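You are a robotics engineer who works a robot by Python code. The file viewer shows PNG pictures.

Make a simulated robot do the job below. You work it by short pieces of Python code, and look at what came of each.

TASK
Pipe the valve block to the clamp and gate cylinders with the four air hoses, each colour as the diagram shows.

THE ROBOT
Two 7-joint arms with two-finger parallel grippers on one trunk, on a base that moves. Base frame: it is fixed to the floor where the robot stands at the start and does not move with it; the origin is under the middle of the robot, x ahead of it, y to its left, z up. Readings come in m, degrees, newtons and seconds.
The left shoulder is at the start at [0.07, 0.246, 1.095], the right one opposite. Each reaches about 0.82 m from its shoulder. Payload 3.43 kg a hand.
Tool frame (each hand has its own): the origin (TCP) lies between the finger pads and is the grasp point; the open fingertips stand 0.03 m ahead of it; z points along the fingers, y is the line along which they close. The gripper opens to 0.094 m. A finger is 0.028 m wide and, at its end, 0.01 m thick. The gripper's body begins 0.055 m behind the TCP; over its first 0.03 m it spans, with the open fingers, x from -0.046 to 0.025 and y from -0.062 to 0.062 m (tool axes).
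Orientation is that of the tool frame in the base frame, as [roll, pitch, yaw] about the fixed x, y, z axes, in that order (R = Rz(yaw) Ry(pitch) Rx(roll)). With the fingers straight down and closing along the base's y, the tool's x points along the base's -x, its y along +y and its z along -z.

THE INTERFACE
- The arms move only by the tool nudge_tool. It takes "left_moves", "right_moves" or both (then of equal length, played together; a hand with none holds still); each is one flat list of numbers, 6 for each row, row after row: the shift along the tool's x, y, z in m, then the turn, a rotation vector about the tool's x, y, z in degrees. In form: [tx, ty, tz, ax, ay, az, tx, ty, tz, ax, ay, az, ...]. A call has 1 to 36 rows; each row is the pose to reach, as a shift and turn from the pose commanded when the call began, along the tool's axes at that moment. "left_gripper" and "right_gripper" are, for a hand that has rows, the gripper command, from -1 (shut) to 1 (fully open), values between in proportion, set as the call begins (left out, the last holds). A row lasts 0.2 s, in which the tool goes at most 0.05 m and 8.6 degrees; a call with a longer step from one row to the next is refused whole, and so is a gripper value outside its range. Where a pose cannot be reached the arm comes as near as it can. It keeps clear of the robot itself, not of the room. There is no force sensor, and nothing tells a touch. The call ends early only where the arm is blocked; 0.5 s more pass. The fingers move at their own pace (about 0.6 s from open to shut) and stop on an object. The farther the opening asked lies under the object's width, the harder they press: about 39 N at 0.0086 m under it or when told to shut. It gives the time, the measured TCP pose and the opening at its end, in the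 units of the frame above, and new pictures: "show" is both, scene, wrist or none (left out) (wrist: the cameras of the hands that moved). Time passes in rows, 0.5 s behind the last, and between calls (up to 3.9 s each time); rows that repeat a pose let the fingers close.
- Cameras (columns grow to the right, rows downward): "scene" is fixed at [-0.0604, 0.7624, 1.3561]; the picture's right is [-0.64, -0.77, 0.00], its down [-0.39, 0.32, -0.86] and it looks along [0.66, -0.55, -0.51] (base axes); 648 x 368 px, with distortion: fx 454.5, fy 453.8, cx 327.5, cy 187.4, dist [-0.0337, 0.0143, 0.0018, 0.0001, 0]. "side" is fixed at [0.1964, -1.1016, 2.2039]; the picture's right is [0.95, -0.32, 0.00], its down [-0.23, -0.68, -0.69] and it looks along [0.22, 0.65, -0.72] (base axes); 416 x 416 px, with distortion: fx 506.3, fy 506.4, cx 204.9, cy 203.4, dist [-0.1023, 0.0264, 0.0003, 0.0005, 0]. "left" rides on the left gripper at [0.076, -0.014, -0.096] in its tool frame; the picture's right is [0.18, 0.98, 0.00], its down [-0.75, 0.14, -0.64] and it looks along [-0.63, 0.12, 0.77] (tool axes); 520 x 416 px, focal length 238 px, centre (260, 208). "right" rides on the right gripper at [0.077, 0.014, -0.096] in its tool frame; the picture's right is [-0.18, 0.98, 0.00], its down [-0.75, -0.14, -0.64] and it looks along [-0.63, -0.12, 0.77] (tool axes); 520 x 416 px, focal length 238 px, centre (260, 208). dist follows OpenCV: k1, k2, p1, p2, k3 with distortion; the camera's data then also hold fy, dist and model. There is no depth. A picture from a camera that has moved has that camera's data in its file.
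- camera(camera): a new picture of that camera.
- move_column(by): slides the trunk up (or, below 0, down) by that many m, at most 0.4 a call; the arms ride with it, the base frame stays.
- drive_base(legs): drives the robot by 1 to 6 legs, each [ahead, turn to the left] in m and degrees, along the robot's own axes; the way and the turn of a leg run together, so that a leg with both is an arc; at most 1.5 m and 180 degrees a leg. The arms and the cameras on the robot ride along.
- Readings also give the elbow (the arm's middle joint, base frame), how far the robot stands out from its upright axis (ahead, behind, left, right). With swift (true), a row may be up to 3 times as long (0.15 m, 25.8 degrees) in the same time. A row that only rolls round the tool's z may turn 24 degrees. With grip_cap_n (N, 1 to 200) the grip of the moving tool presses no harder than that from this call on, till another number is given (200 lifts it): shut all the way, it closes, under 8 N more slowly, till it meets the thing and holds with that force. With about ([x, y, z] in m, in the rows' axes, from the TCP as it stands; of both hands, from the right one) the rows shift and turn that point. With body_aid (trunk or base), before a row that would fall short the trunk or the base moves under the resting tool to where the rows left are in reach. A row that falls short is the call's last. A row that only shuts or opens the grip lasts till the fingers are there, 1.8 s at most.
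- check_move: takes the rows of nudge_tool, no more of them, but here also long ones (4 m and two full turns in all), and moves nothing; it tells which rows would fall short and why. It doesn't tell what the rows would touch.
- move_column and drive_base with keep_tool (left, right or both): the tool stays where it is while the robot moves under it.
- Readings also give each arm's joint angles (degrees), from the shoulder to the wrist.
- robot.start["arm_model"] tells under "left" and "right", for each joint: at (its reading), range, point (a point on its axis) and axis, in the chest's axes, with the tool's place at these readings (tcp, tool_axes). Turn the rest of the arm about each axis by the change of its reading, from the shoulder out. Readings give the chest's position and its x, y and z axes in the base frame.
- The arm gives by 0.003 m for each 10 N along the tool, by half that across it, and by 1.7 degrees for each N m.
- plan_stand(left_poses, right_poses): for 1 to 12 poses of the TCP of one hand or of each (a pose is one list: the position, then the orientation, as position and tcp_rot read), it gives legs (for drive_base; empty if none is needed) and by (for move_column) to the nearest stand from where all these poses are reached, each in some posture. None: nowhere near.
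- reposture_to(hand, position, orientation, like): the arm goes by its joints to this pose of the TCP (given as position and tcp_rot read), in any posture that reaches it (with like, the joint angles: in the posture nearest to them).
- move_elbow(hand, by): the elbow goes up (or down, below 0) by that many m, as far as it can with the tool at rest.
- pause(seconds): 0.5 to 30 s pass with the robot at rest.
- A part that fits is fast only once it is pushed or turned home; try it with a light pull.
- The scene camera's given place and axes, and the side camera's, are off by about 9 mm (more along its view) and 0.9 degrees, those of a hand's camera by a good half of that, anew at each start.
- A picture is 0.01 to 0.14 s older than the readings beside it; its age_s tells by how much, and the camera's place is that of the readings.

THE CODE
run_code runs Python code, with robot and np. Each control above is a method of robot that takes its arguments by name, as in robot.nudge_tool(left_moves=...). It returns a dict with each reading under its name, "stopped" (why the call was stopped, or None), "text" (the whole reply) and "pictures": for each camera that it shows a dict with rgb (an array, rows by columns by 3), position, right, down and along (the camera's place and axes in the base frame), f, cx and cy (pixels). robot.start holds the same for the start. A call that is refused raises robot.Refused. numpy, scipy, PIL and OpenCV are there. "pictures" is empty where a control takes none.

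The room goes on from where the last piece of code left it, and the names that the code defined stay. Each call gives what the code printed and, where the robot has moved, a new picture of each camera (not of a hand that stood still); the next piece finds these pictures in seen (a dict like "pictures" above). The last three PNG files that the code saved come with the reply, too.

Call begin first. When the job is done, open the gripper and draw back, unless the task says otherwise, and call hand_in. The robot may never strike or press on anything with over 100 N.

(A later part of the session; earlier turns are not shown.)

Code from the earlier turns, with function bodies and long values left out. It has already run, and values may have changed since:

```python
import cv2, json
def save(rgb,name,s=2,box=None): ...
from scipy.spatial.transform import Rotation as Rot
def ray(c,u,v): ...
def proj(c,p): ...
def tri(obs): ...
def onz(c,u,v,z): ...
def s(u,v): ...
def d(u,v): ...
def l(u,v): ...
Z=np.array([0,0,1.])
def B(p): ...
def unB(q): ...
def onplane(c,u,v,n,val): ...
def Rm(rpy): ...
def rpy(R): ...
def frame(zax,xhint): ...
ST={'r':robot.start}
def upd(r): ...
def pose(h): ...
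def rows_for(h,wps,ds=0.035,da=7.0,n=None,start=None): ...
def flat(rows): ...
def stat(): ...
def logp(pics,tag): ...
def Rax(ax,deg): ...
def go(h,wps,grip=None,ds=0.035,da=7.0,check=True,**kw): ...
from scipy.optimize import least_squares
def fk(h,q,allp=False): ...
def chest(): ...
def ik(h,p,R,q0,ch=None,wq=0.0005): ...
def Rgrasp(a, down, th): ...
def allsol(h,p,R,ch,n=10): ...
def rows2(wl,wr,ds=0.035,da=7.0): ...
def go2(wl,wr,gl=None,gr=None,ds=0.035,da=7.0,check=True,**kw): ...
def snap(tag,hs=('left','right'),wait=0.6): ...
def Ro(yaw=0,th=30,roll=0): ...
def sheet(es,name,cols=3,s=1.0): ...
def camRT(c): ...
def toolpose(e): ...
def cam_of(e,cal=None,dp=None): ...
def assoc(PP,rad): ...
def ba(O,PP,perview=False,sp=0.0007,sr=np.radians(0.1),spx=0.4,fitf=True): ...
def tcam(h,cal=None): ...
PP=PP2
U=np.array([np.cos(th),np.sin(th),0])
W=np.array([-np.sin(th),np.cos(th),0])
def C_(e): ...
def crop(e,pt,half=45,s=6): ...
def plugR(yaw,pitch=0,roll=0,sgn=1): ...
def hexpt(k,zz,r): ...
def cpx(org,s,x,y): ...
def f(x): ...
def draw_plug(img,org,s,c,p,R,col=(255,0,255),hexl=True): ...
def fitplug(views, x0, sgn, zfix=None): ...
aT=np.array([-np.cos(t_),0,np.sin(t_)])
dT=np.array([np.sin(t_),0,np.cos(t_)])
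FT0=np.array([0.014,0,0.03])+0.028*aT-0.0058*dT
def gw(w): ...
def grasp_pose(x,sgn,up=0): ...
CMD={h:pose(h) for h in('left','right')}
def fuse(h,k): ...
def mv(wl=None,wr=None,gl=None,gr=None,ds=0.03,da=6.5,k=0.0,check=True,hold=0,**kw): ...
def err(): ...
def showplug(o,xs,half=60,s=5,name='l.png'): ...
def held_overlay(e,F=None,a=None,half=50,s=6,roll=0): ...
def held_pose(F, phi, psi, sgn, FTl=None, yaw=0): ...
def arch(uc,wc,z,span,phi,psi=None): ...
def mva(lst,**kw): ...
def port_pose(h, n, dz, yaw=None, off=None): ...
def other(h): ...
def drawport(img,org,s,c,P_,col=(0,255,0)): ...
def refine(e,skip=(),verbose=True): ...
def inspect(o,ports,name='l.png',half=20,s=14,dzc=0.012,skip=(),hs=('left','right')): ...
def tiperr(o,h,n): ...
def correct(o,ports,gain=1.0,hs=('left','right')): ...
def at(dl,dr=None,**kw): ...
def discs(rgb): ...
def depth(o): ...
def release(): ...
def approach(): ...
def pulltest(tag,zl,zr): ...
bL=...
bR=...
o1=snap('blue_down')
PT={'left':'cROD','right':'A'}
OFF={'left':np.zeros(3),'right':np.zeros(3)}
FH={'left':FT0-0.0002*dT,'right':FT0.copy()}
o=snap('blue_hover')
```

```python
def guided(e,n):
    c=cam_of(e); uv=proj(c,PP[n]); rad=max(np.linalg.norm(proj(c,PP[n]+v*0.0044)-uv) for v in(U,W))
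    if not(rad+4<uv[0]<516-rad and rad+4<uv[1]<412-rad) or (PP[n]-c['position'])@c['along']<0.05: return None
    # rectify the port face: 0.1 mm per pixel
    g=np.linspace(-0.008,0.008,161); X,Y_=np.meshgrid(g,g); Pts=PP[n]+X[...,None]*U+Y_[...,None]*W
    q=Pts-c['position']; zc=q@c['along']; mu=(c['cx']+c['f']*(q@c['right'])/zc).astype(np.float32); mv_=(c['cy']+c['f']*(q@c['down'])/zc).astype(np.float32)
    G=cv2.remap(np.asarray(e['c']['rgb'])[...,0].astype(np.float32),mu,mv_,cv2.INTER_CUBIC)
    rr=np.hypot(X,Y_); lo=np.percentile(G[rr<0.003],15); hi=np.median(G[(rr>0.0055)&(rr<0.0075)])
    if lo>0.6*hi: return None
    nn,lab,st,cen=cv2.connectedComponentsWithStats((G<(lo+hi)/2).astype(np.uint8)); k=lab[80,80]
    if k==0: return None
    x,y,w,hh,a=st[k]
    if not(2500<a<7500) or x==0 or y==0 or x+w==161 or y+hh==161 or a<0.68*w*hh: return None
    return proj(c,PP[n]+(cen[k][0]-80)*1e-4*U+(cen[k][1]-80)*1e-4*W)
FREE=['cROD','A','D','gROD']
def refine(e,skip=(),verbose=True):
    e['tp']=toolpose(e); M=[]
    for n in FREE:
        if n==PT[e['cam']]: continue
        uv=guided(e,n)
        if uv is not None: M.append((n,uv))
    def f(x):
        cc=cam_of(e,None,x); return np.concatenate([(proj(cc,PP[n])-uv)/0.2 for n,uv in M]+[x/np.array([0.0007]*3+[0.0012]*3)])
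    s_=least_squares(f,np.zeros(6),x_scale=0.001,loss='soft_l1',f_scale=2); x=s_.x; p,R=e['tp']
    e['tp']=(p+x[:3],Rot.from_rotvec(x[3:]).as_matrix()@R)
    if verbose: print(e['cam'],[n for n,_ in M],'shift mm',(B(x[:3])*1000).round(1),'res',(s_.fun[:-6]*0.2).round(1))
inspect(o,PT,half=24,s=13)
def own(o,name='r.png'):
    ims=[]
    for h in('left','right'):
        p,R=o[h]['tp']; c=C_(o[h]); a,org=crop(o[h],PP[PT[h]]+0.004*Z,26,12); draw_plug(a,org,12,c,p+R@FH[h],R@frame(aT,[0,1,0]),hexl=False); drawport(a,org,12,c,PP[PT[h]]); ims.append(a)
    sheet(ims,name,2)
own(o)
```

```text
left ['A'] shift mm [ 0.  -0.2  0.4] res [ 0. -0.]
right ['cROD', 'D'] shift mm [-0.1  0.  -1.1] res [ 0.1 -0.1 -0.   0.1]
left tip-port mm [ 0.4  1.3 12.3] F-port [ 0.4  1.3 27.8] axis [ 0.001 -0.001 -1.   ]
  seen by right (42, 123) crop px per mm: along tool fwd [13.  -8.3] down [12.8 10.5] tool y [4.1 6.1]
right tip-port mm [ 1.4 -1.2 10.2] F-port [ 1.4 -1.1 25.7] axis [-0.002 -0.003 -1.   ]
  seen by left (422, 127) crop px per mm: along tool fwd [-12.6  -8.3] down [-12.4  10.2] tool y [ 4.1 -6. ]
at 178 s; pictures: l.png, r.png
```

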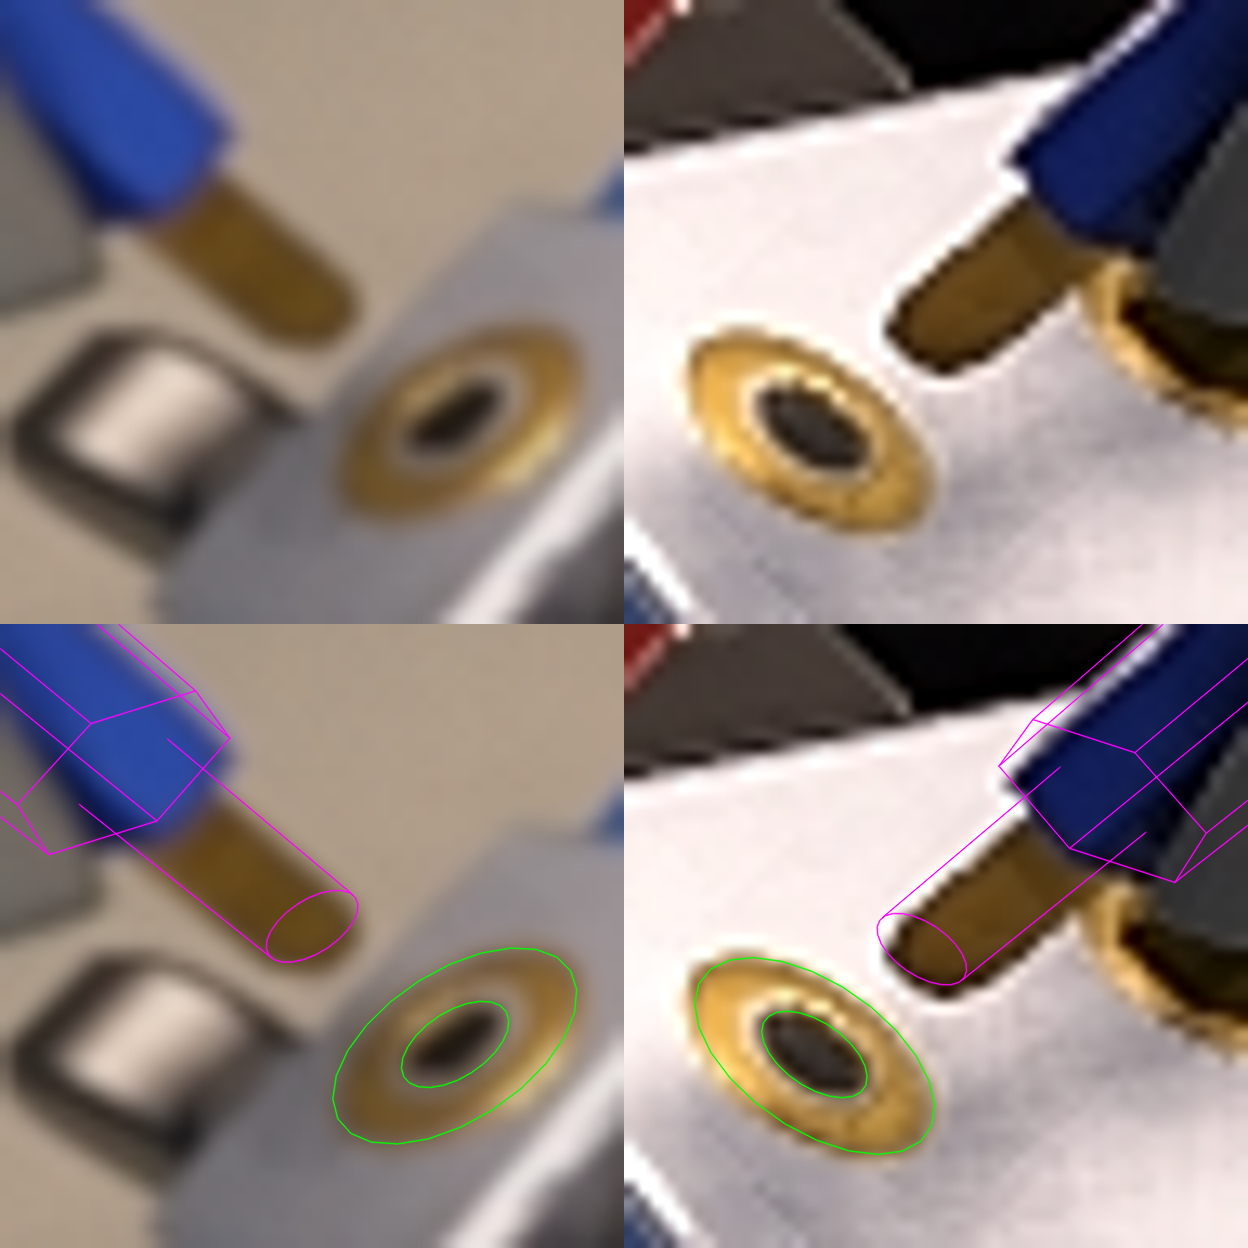

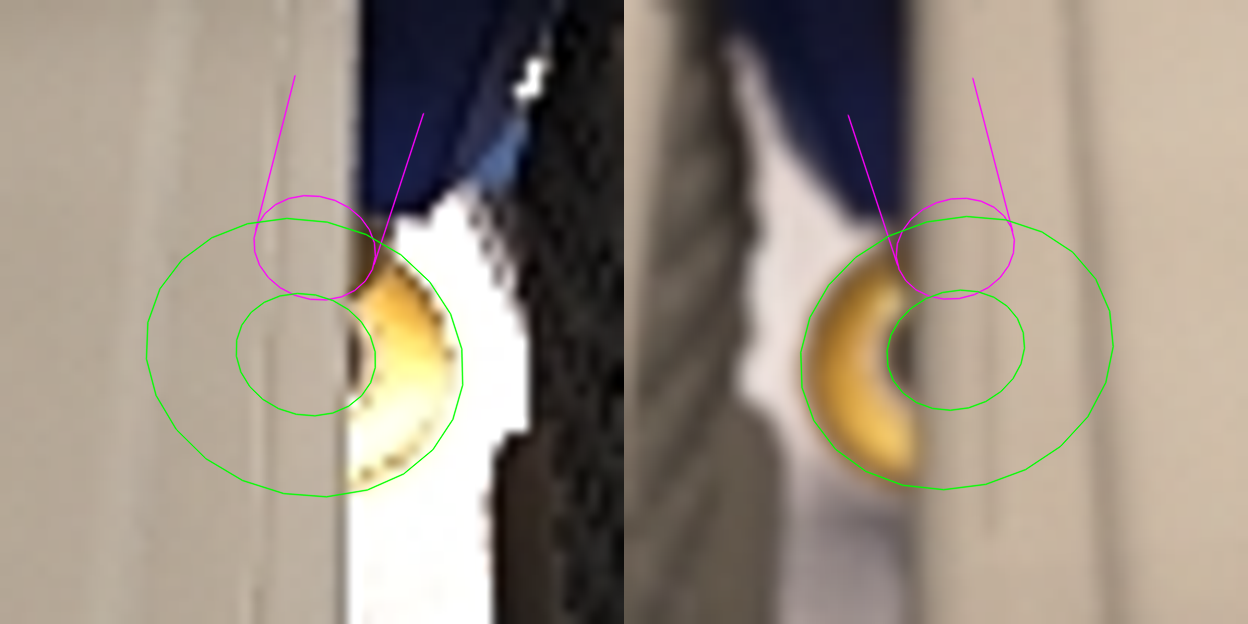

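```python
FH['left']=FT0-0.0006*dT+0.0005*aT; FH['right']=FT0-0.0008*dT+0.0003*aT
OFF['left'][:2]=[0.0004,-0.0008]; OFF['right'][:2]=[-0.0004,0.0013]
at(0.019,0.020); o=snap('blue_h2'); err(); inspect(o,PT,half=24,s=13,dzc=0.008); own(o)
```

```text
left meas [0.7638 0.2422 0.9197] meas-cmd mm [-0.2 -0.6 -0.8] deg [-0.13 -0.05 -0.02] w 0.0142
right meas [0.7633 0.0179 0.9209] meas-cmd mm [ 0.2 -0.7 -1.1] deg [-0.17  0.03 -0.11] w 0.0144
left [] shift mm [0. 0. 0.] res []
right ['D'] shift mm [ 0.5  0.7 -0.1] res [-0. -0.]
left tip-port mm [-0.3 -0.8  2.6] F-port [-0.3 -0.8 18.1] axis [ 0.001 -0.002 -1.   ]
  seen by right (43, 120) crop px per mm: along tool fwd [12.7 -8.2] down [12.3 10.3] tool y [4.2 6.1]
right tip-port mm [-0.6  0.8  3.9] F-port [-0.6  0.9 19.4] axis [-0.001 -0.003 -1.   ]
  seen by left (425, 124) crop px per mm: along tool fwd [-12.8  -8.5] down [-12.7  10.4] tool y [ 4.1 -6.1]
at 179 s; pictures: scene, right, left, side, l.png, r.png
```

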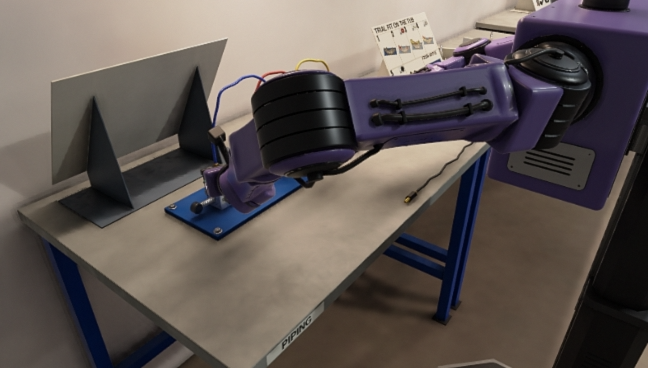

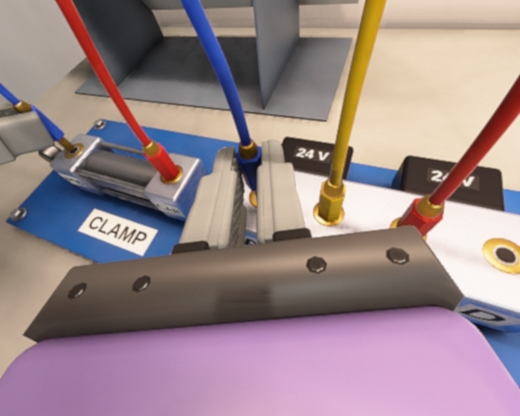

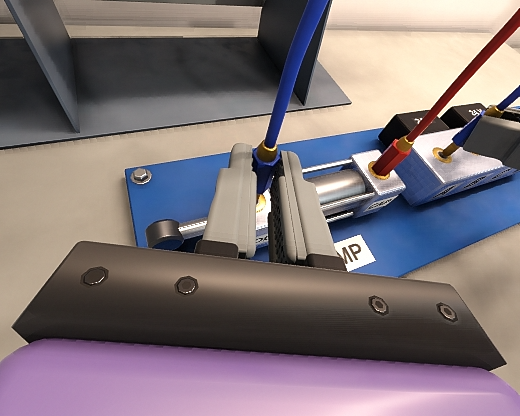

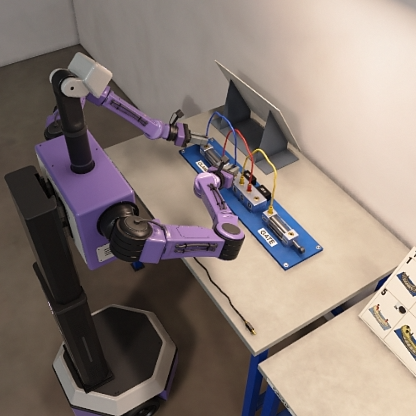

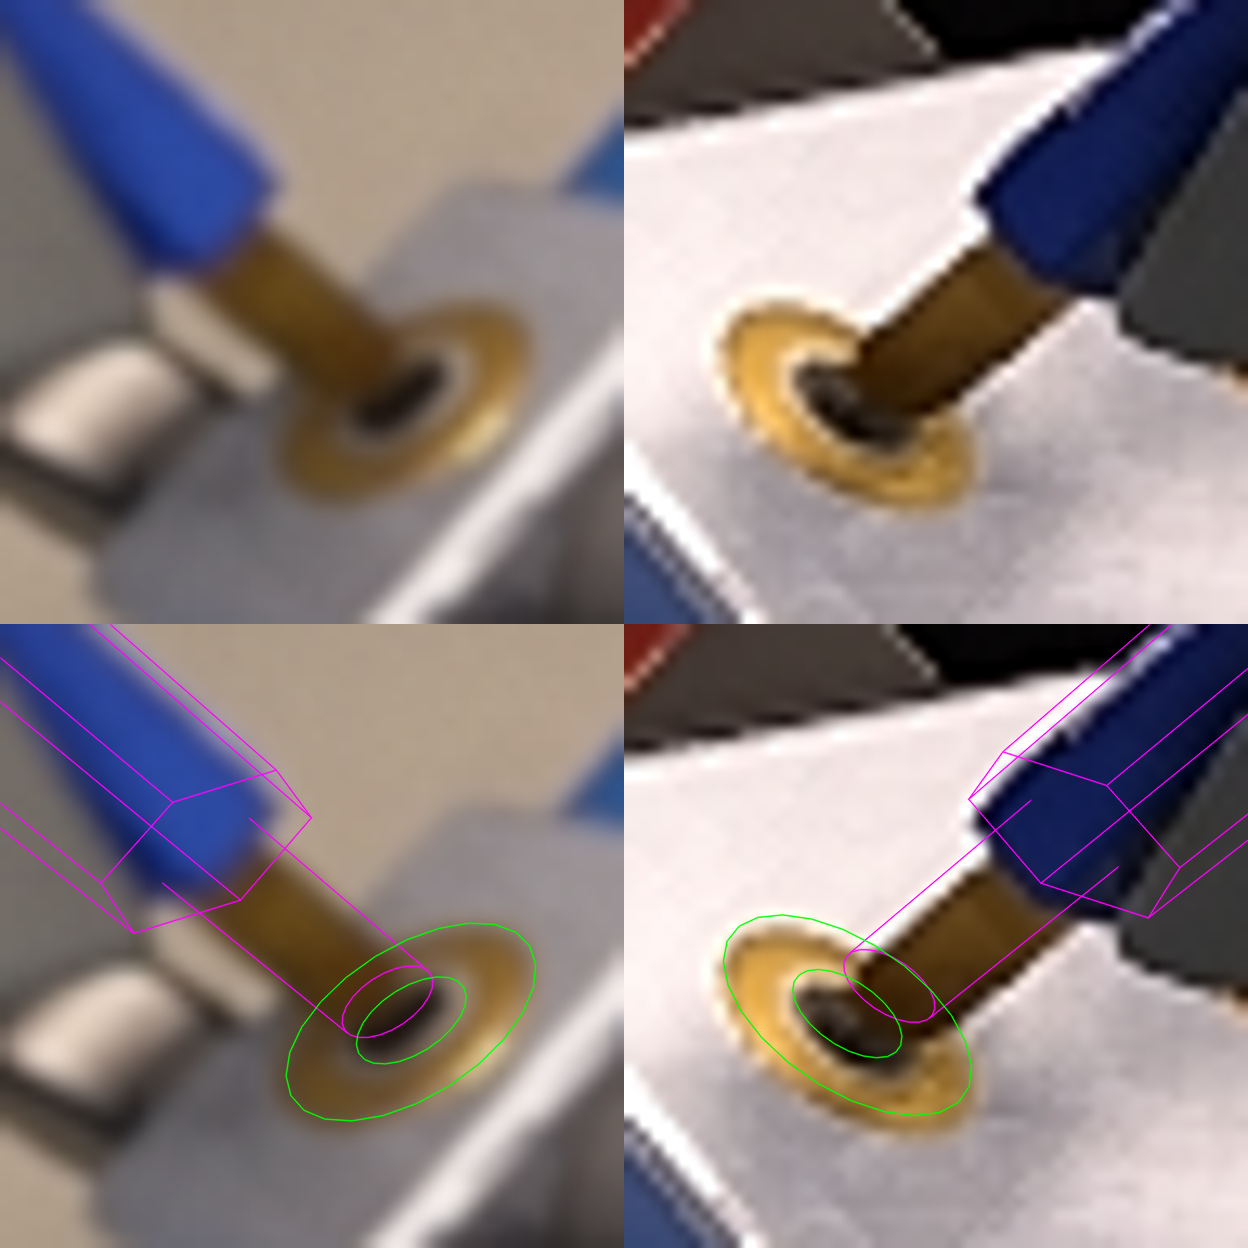

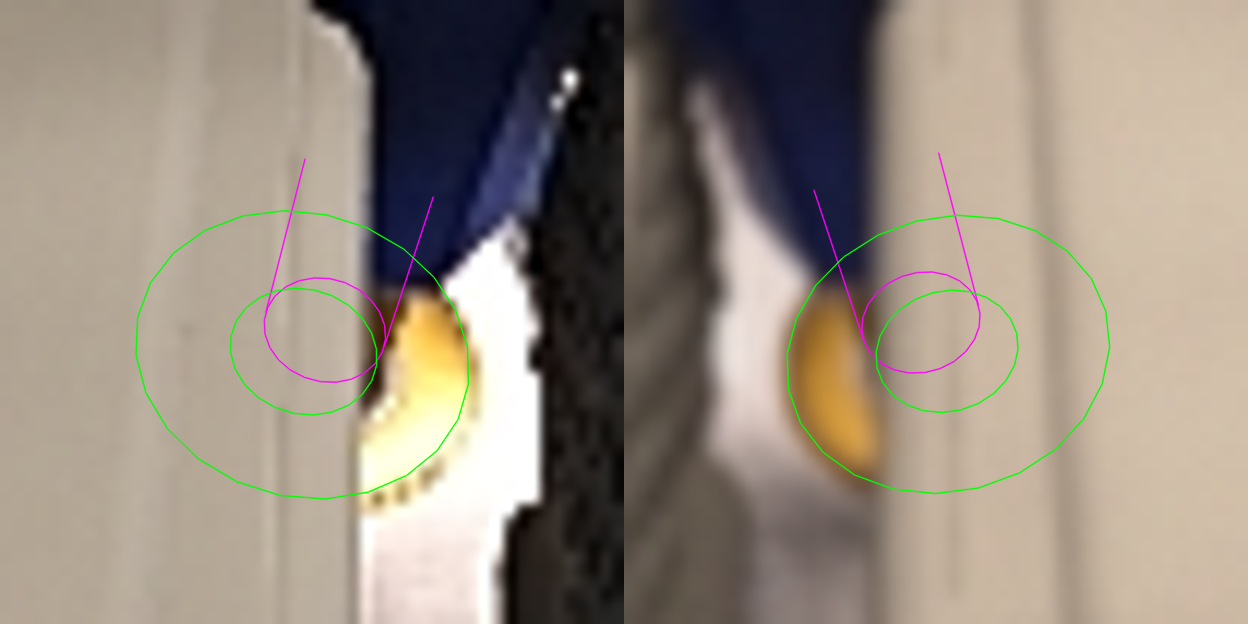

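```python
OFF['right'][:2]=[-0.0001,0.0010]
at(0.0105,0.0115,ds=0.002); o=snap('blue_in1'); err(); inspect(o,PT,half=24,s=13,dzc=0.006)
```

```text
left meas [0.7645 0.2433 0.9131] meas-cmd mm [0.5 0.5 1.1] deg [-0.11 -0.39  0.25] w 0.0142
right meas [0.7643 0.0184 0.914 ] meas-cmd mm [0.9 0.1 0.5] deg [-0.2  -0.21 -0.49] w 0.0144
left [] shift mm [0. 0. 0.] res []
right [] shift mm [0. 0. 0.] res []
left tip-port mm [ 0.2  0.4 -4. ] F-port [ 0.1  0.4 11.5] axis [ 0.007 -0.002 -1.   ]
  seen by right (37, 117) crop px per mm: along tool fwd [12.8 -8.3] down [12.5 10.4] tool y [4.3 6.1]
right tip-port mm [ 0.2 -0.  -3.7] F-port [ 0.2  0.  11.8] axis [ 0.003 -0.003 -1.   ]
  seen by left (431, 121) crop px per mm: along tool fwd [-12.8  -8.4] down [-12.6  10.3] tool y [ 4.1 -6. ]
at 181 s; pictures: scene, right, left, side, l.png
```

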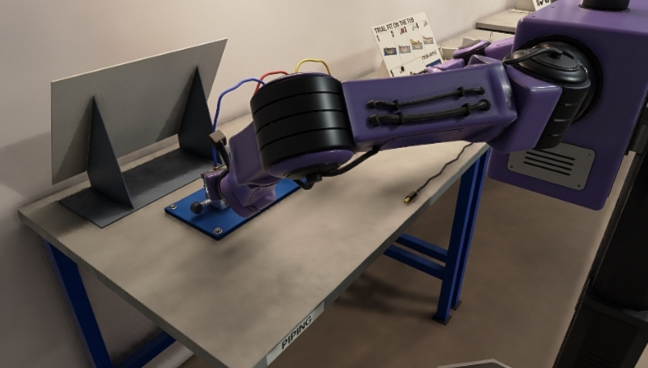

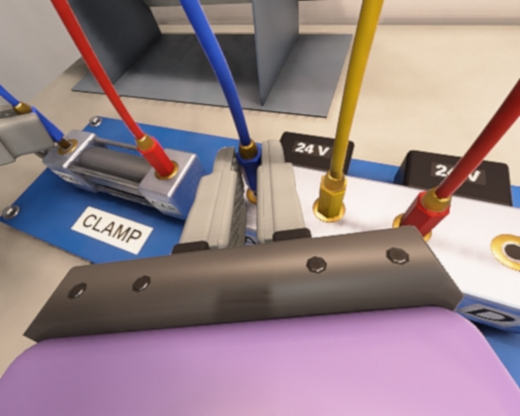

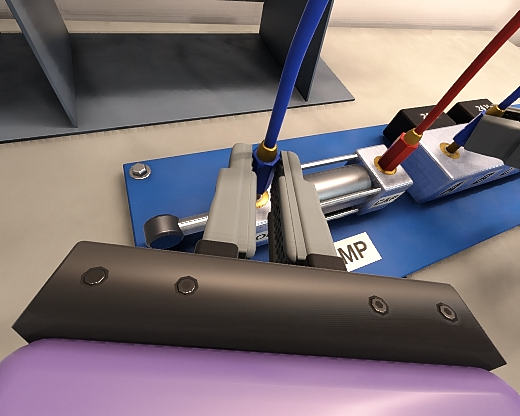

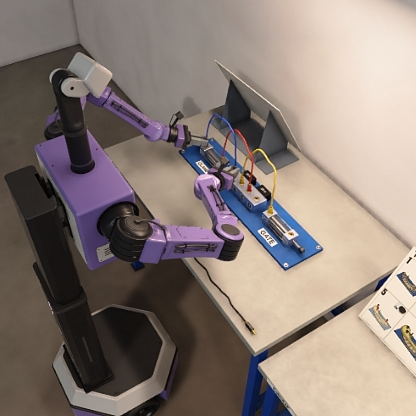

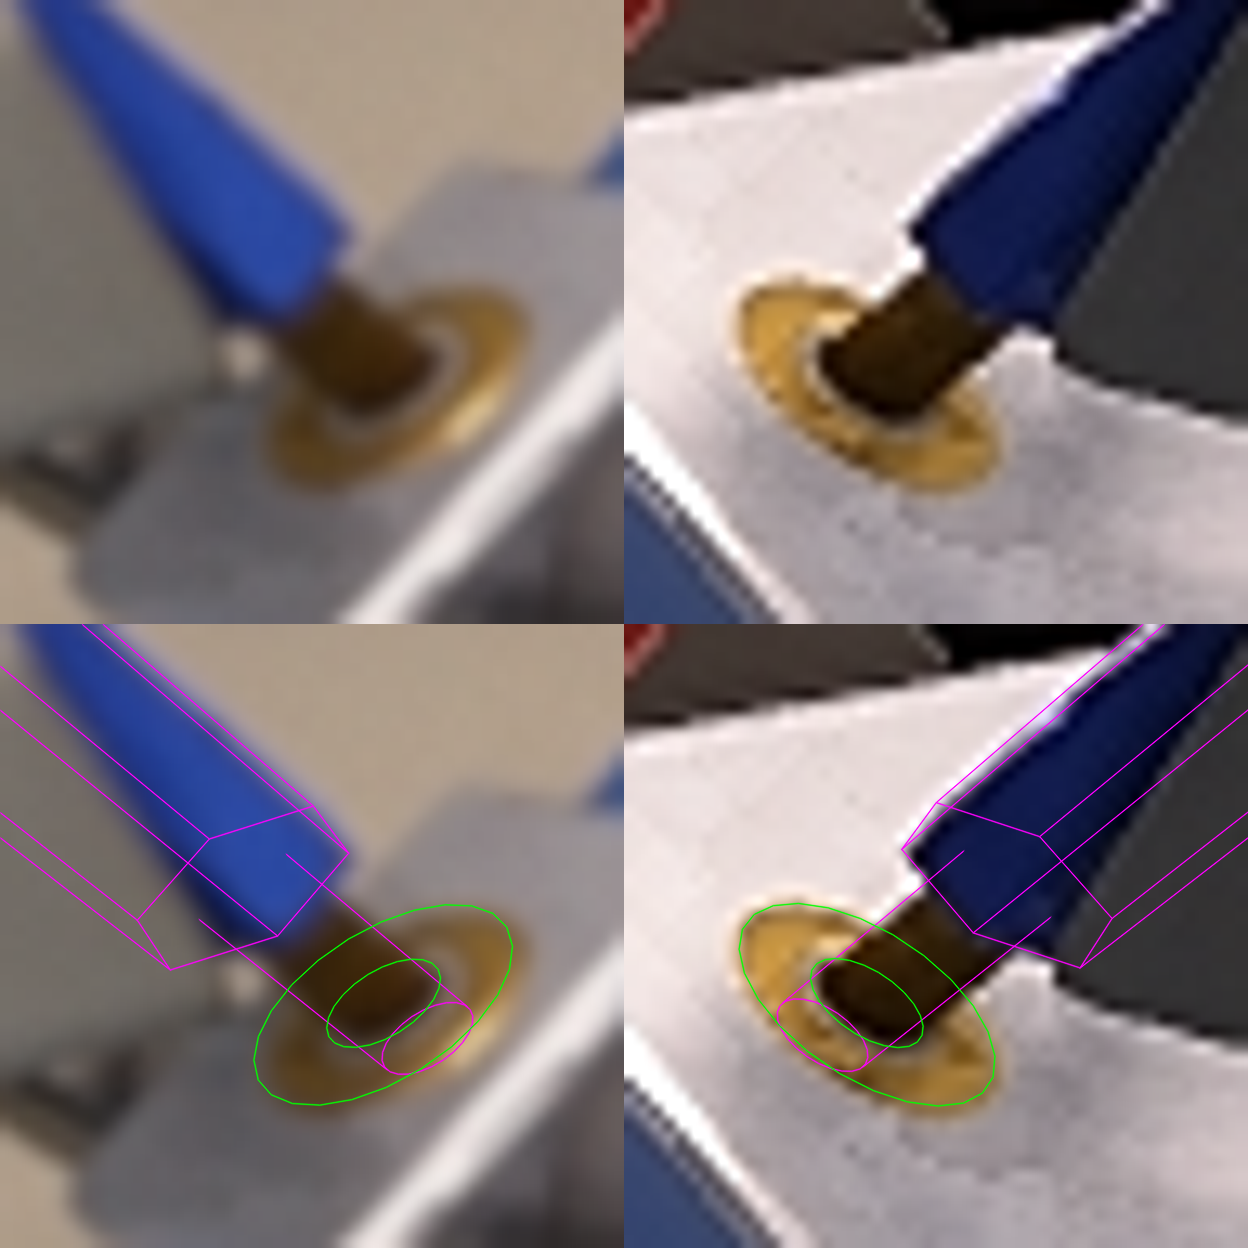

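```python
at(0.001,0.002,ds=0.002); at(-0.0078,-0.0068,ds=0.0015); o=snap('blue_in2'); err(); depth(o)
seated=all(B(o[h]['tp'][0]+o[h]['tp'][1]@FH[h]-PP[PT[h]])[2]<0.002 for h in PT); print('seated',seated)
inspect(o,PT,name='r.png',half=24,s=13,dzc=0.006)
if seated: ok=pulltest('blue',0.0003,0.001); print(ok)
```

```text
left meas [0.764  0.2432 0.9003] meas-cmd mm [-0.   0.4  6.6] deg [-0.15 -1.26  0.6 ] w 0.0142
right meas [0.7647 0.0178 0.9031] meas-cmd mm [ 1.3 -0.5  7.9] deg [ 0.11 -1.17 -0.37] w 0.0144
    left F-port mm [ 0.3  0.2 -1. ]    right F-port mm [1.5 0.4 1.1]  tilt 0.0026
seated True
left [] shift mm [0. 0. 0.] res []
right [] shift mm [0. 0. 0.] res []
left tip-port mm [  0.6   0.2 -16.5] F-port [ 0.3  0.2 -1. ] axis [ 0.021 -0.003 -1.   ]
  seen by right (27, 110) crop px per mm: along tool fwd [12.6 -8.3] down [12.2 10.3] tool y [4.3 6. ]
right tip-port mm [  1.9   0.4 -14.4] F-port [1.5 0.4 1.1] axis [ 0.02   0.002 -1.   ]
  seen by left (443, 112) crop px per mm: along tool fwd [-12.8  -8.6] down [-12.6  10.6] tool y [ 4.1 -5.9]
pull
    left F-port mm [ 0.2  0.3 -0.9]    right F-port mm [0.8 0.3 0.3]  tilt -0.0022
left meas [0.7642 0.2436 0.9009] meas-cmd mm [ 0.2  0.8 -4.4] deg [0.28 0.2  0.04] w 0.0142
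right meas [0.7661 0.0183 0.9014] meas-cmd mm [ 2.7 -0.  -5.1] deg [-0.39  0.26 -0.29] w 0.0144
left [] shift mm [0. 0. 0.] res []
right [] shift mm [0. 0. 0.] res []
left tip-port mm [  0.1   0.4 -16.4] F-port [ 0.2  0.3 -0.9] axis [-0.004  0.005 -1.   ]
  seen by right (24, 108) crop px per mm: along tool fwd [12.9 -8.2] down [12.6 10.3] tool y [4.3 6.2]
right tip-port mm [  0.7   0.2 -15.2] F-port [0.8 0.3 0.3] axis [-0.005 -0.008 -1.   ]
  seen by left (443, 110) crop px per mm: along tool fwd [-12.9  -8.4] down [-12.7  10.4] tool y [ 4.2 -6.1]
True
at 188 s; pictures: scene, right, left, side, r.png, l.png
```

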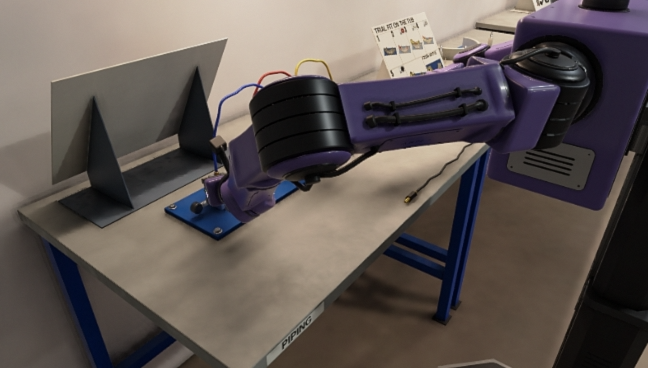

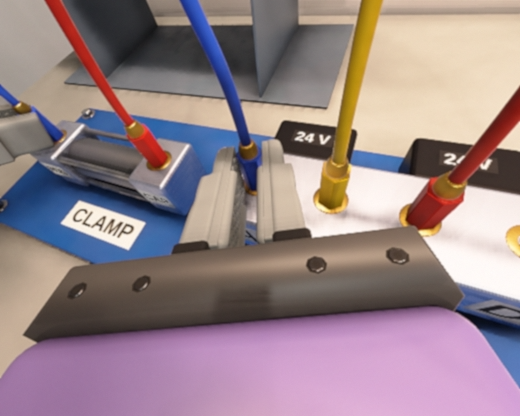

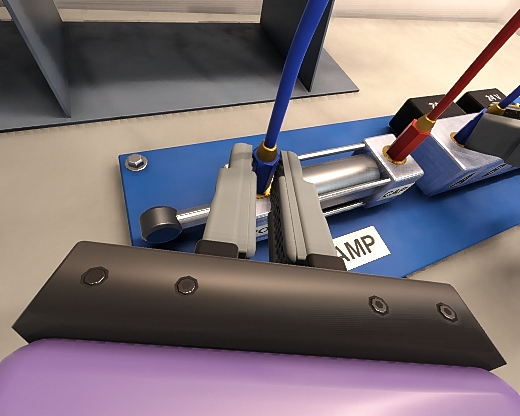

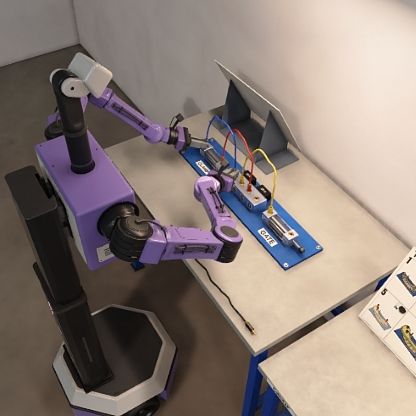

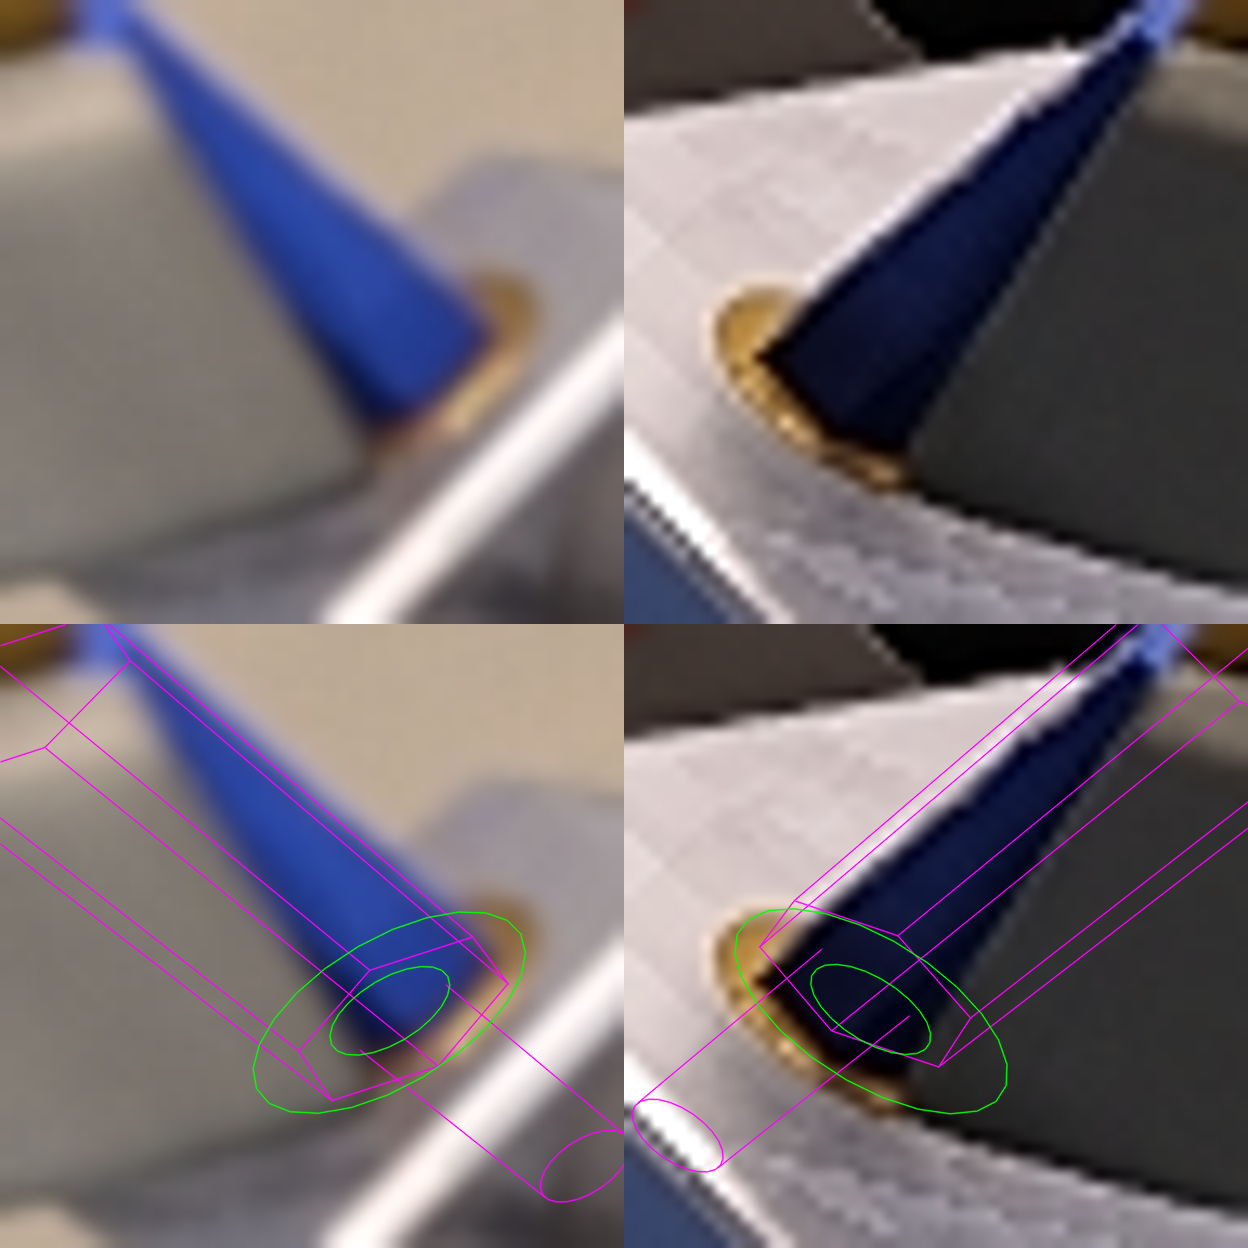

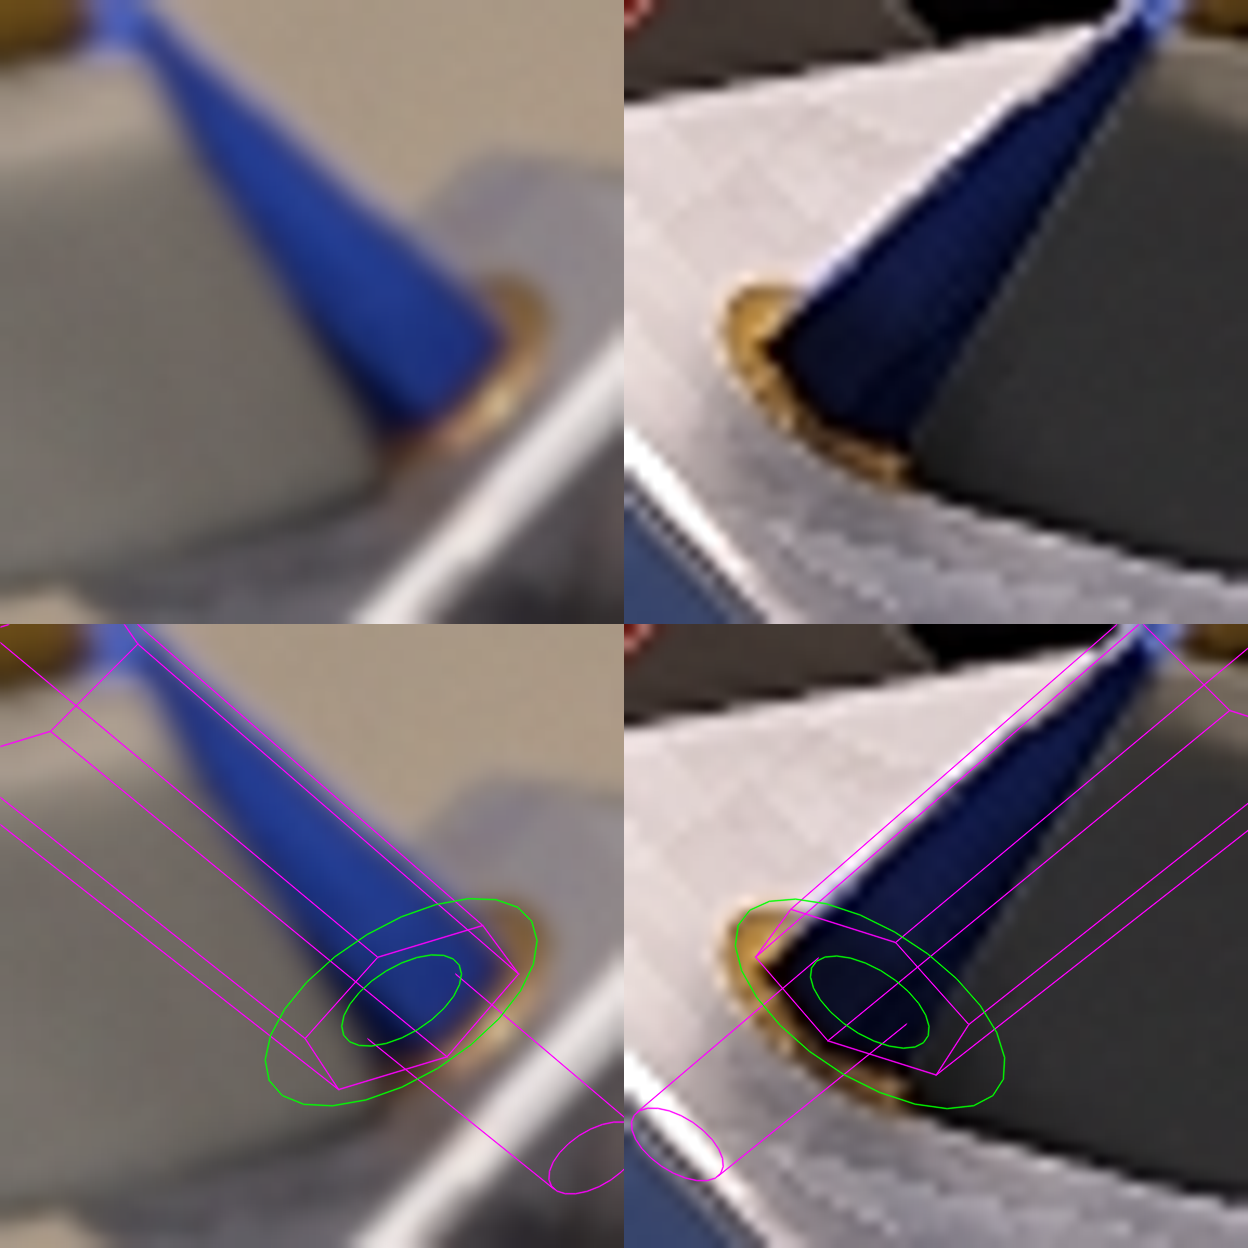

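```python
release(); fuse('left',0.3); fuse('right',0.3)
r=mva([(0.70,0.12,0.955,0.27,90),(0.65,0.0,0.96,0.33,70),(0.60,-0.13,0.96,0.40,45)],ds=0.025,da=6.5)
r=mva([(0.54,-0.24,0.93,0.45,20),(0.48,-0.286,0.89,0.486,0)],ds=0.025,da=6.5); err()
kL=np.array([0.475,-0.043,0.8275,0,0]); kR=np.array([0.478,-0.529,0.8275,0,0])
r=mv([grasp_pose(kL,1,0.04)],[grasp_pose(kR,-1,0.04)],gl=gw(0.034),gr=gw(0.034),ds=0.012); o=snap('blk_pre'); err(); stat()
showplug(o,(kL,kR),half=50,s=7)
```

```text
left meas [0.7637 0.2418 0.9011] meas-cmd mm [-0.2 -1.  -0. ] deg [ 0.1  -0.27  0.03] w 0.0264
right meas [0.7636 0.0186 0.901 ] meas-cmd mm [ 0.2  0.2 -1.3] deg [0.07 0.25 0.24] w 0.0262
left hand would fall short: row 15, 16, 17 (row 15: joint 4 at its end (1 is at the shoulder); short by 0.016 m and 5.0 degrees; another posture of the arm reaches the last pose; with body_aid the robot looks for a place from which the rows are in reach)
right hand would fall short: row 14, 15, 16, 17, 18 (row 14: joint 4 at its end (1 is at the shoulder); short by 0.018 m and 4.0 degrees; the last pose is in reach with the trunk moved by 0.05 m; with body_aid the robot looks for a place from which the rows are in reach)
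Traceback (most recent call last):
  File "code52", line 3, in <module>
    r=mva([(0.70,0.12,0.955,0.27,90),(0.65,0.0,0.96,0.33,70),(0.60,-0.13,0.96,0.40,45)],ds=0.025,da=6.5)
  File "code26", line 12, in mva
    ws=[arch(*a) for a in lst]; return mv([w[0] for w in ws],[w[1] for w in ws],**kw)
                                       ~~^^^^^^^^^^^^^^^^^^^^^^^^^^^^^^^^^^^^^^^^^^^^
  File "code24", line 25, in mv
    if 'every row is in reach' not in c['text']: print(c['text']); raise RuntimeError('not in reach')
                                                                   ^^^^^^^^^^^^^^^^^^^^^^^^^^^^^^^^^^
RuntimeError: not in reach
at 191 s; pictures: scene, right, left, side
```

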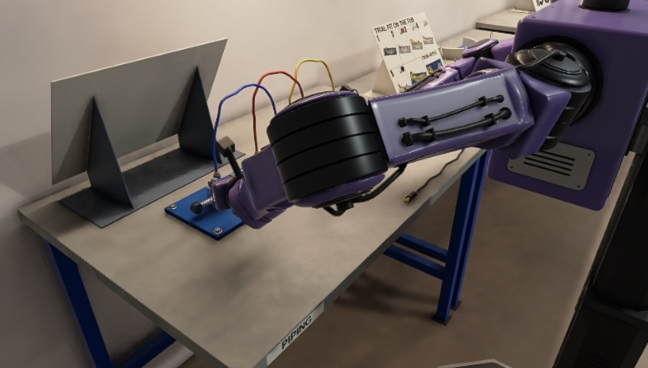

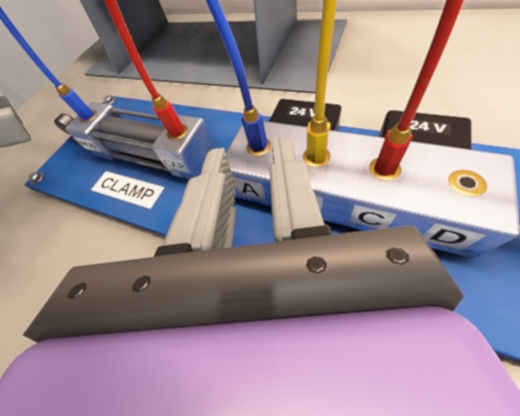

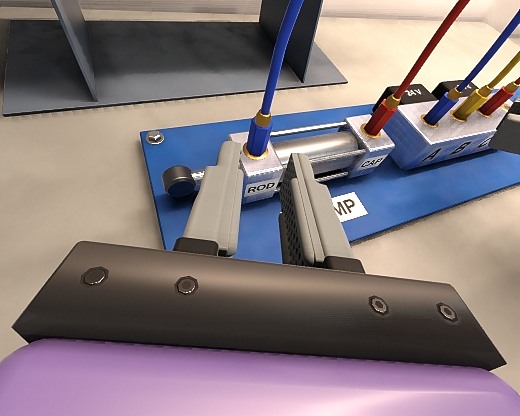

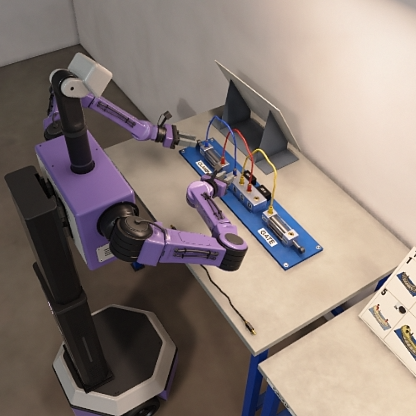

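```python
r=mva([(0.70,0.12,0.955,0.27,90),(0.695,-0.13,0.955,0.26,90)],ds=0.025,da=6.5)
r=mva([(0.65,-0.19,0.95,0.35,60),(0.60,-0.25,0.93,0.44,30),(0.56,-0.283,0.89,0.486,0),(0.48,-0.286,0.88,0.486,0)],ds=0.025,da=6.5); err()
kL=np.array([0.475,-0.043,0.8275,0,0]); kR=np.array([0.478,-0.529,0.8275,0,0])
r=mv([grasp_pose(kL,1,0.04)],[grasp_pose(kR,-1,0.04)],gl=gw(0.034),gr=gw(0.034),ds=0.012,hold=2); o=snap('blk_pre'); err(); stat()
showplug(o,(kL,kR),half=50,s=7)
```

```text
left meas [ 0.481  -0.0658  0.9089] meas-cmd mm [1.  2.3 1.7] deg [-0.1  -0.28 -0.14] w 0.0264
right meas [ 0.4785 -0.505   0.9082] meas-cmd mm [-1.5 -1.2  1. ] deg [-0.   -0.09 -0.2 ] w 0.0262
left meas [ 0.4759 -0.0676  0.8963] meas-cmd mm [0.9 0.5 1.6] deg [-0.1  -0.19 -0.1 ] w 0.0341
right meas [ 0.477  -0.5035  0.8936] meas-cmd mm [-1.   0.4 -1.1] deg [ 0.    0.   -0.23] w 0.0343
left B [ 0.4759 -0.0676  0.8963] z [ 0.004  0.34  -0.94 ] x [-0.001 -0.94  -0.34 ] w 0.0341 q [114.5, -10.0, 54.6, 104.2, 89.8, 80.2, -16.1] elb [0.483 0.124 1.286]
right B [ 0.477  -0.5035  0.8936] z [-0.001 -0.342 -0.94 ] x [ 0.004  0.94  -0.342] w 0.0343 q [50.4, 101.1, 103.7, 131.3, 33.2, 93.8, -78.8] elb [ 0.21  -0.586  1.213]
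t 201.8 base [ 0.1533 -0.0488] 13.7 chest z 1.1887 [-0.769, 0.071]
left (213, 78)
right (203, 79)
at 202 s; pictures: scene, right, left, side, l.png
```

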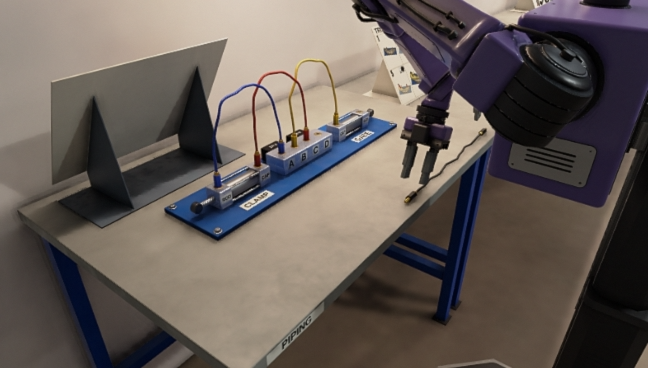

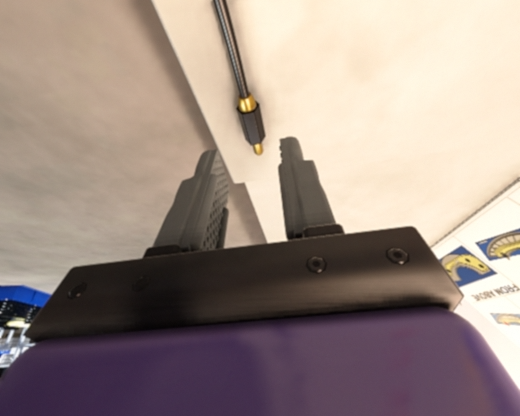

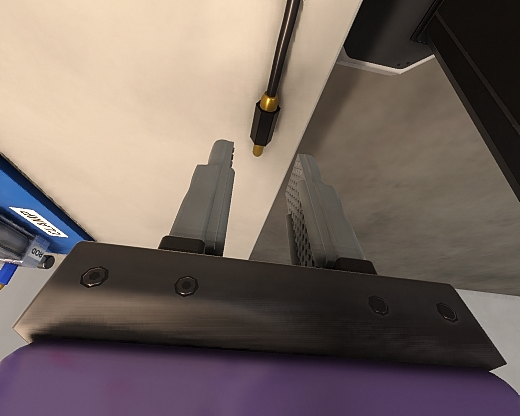

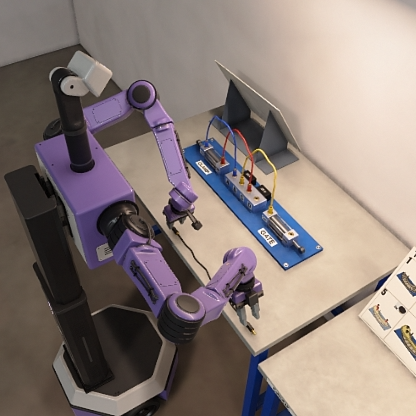

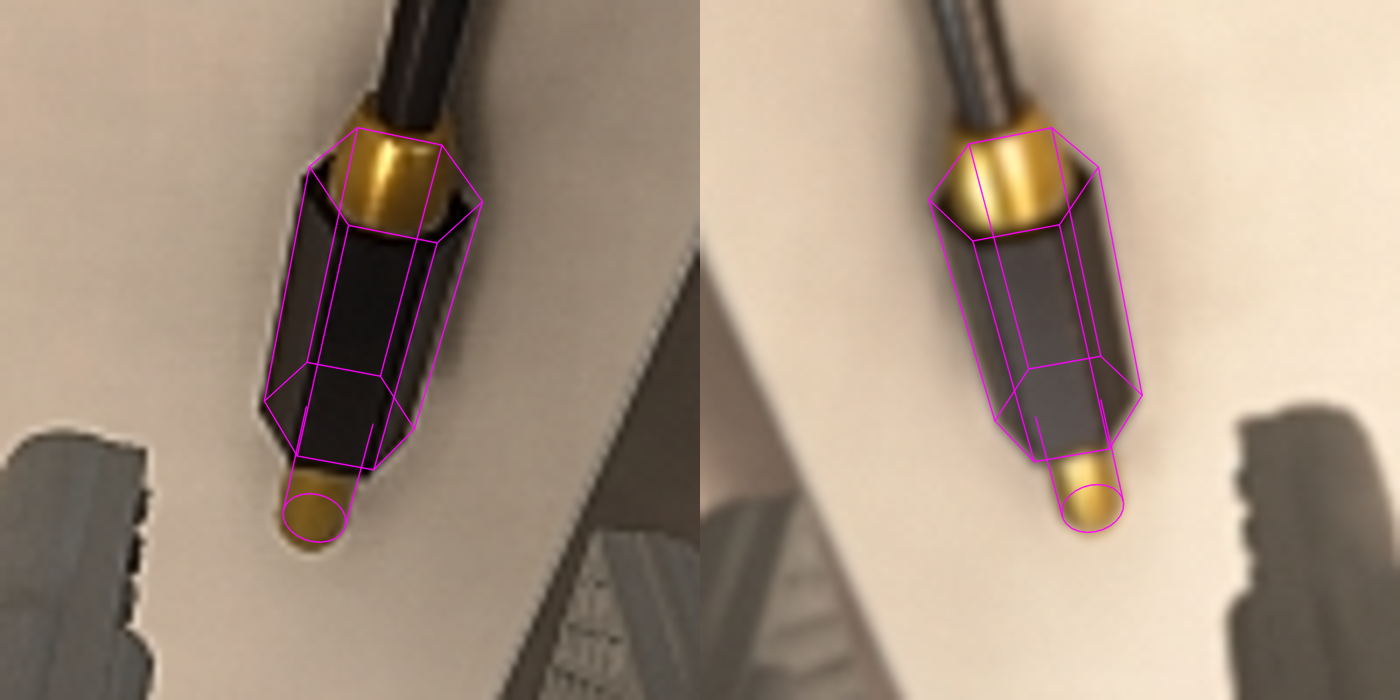

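```python
kL[:2]+=[0.0002,0.0004]; fuse('left',0.25); fuse('right',0.25)
r=mv([grasp_pose(kL,1,0.015),grasp_pose(kL,1,0.0005)],[grasp_pose(kR,-1,0.015),grasp_pose(kR,-1,0.0005)],ds=0.006); o1=snap('blk_down'); err()
sheet([held_overlay(o1[h],half=45,s=7)[1] for h in('left','right')],'l.png',2)
KP=[(0.48,-0.286,0.85,0.483,0),(0.55,-0.28,0.885,0.475,10),(0.60,-0.26,0.92,0.45,30),(0.63,-0.245,0.935,0.41,45),(0.66,-0.23,0.945,0.36,60),(0.685,-0.22,0.945,0.31,75),(0.71,-0.216,0.945,0.26,90)]
c=mva(KP,check='only',ds=0.035,da=7)
```

```text
left meas [ 0.4735 -0.0675  0.856 ] meas-cmd mm [-1.7  0.2  0.8] deg [-0.1  -0.19 -0.1 ] w 0.0341
right meas [ 0.4776 -0.5049  0.8545] meas-cmd mm [-0.4 -1.  -0.7] deg [ 0.    0.   -0.23] w 0.0343
every row is in reach
at 205 s; pictures: scene, right, left, side, l.png
```

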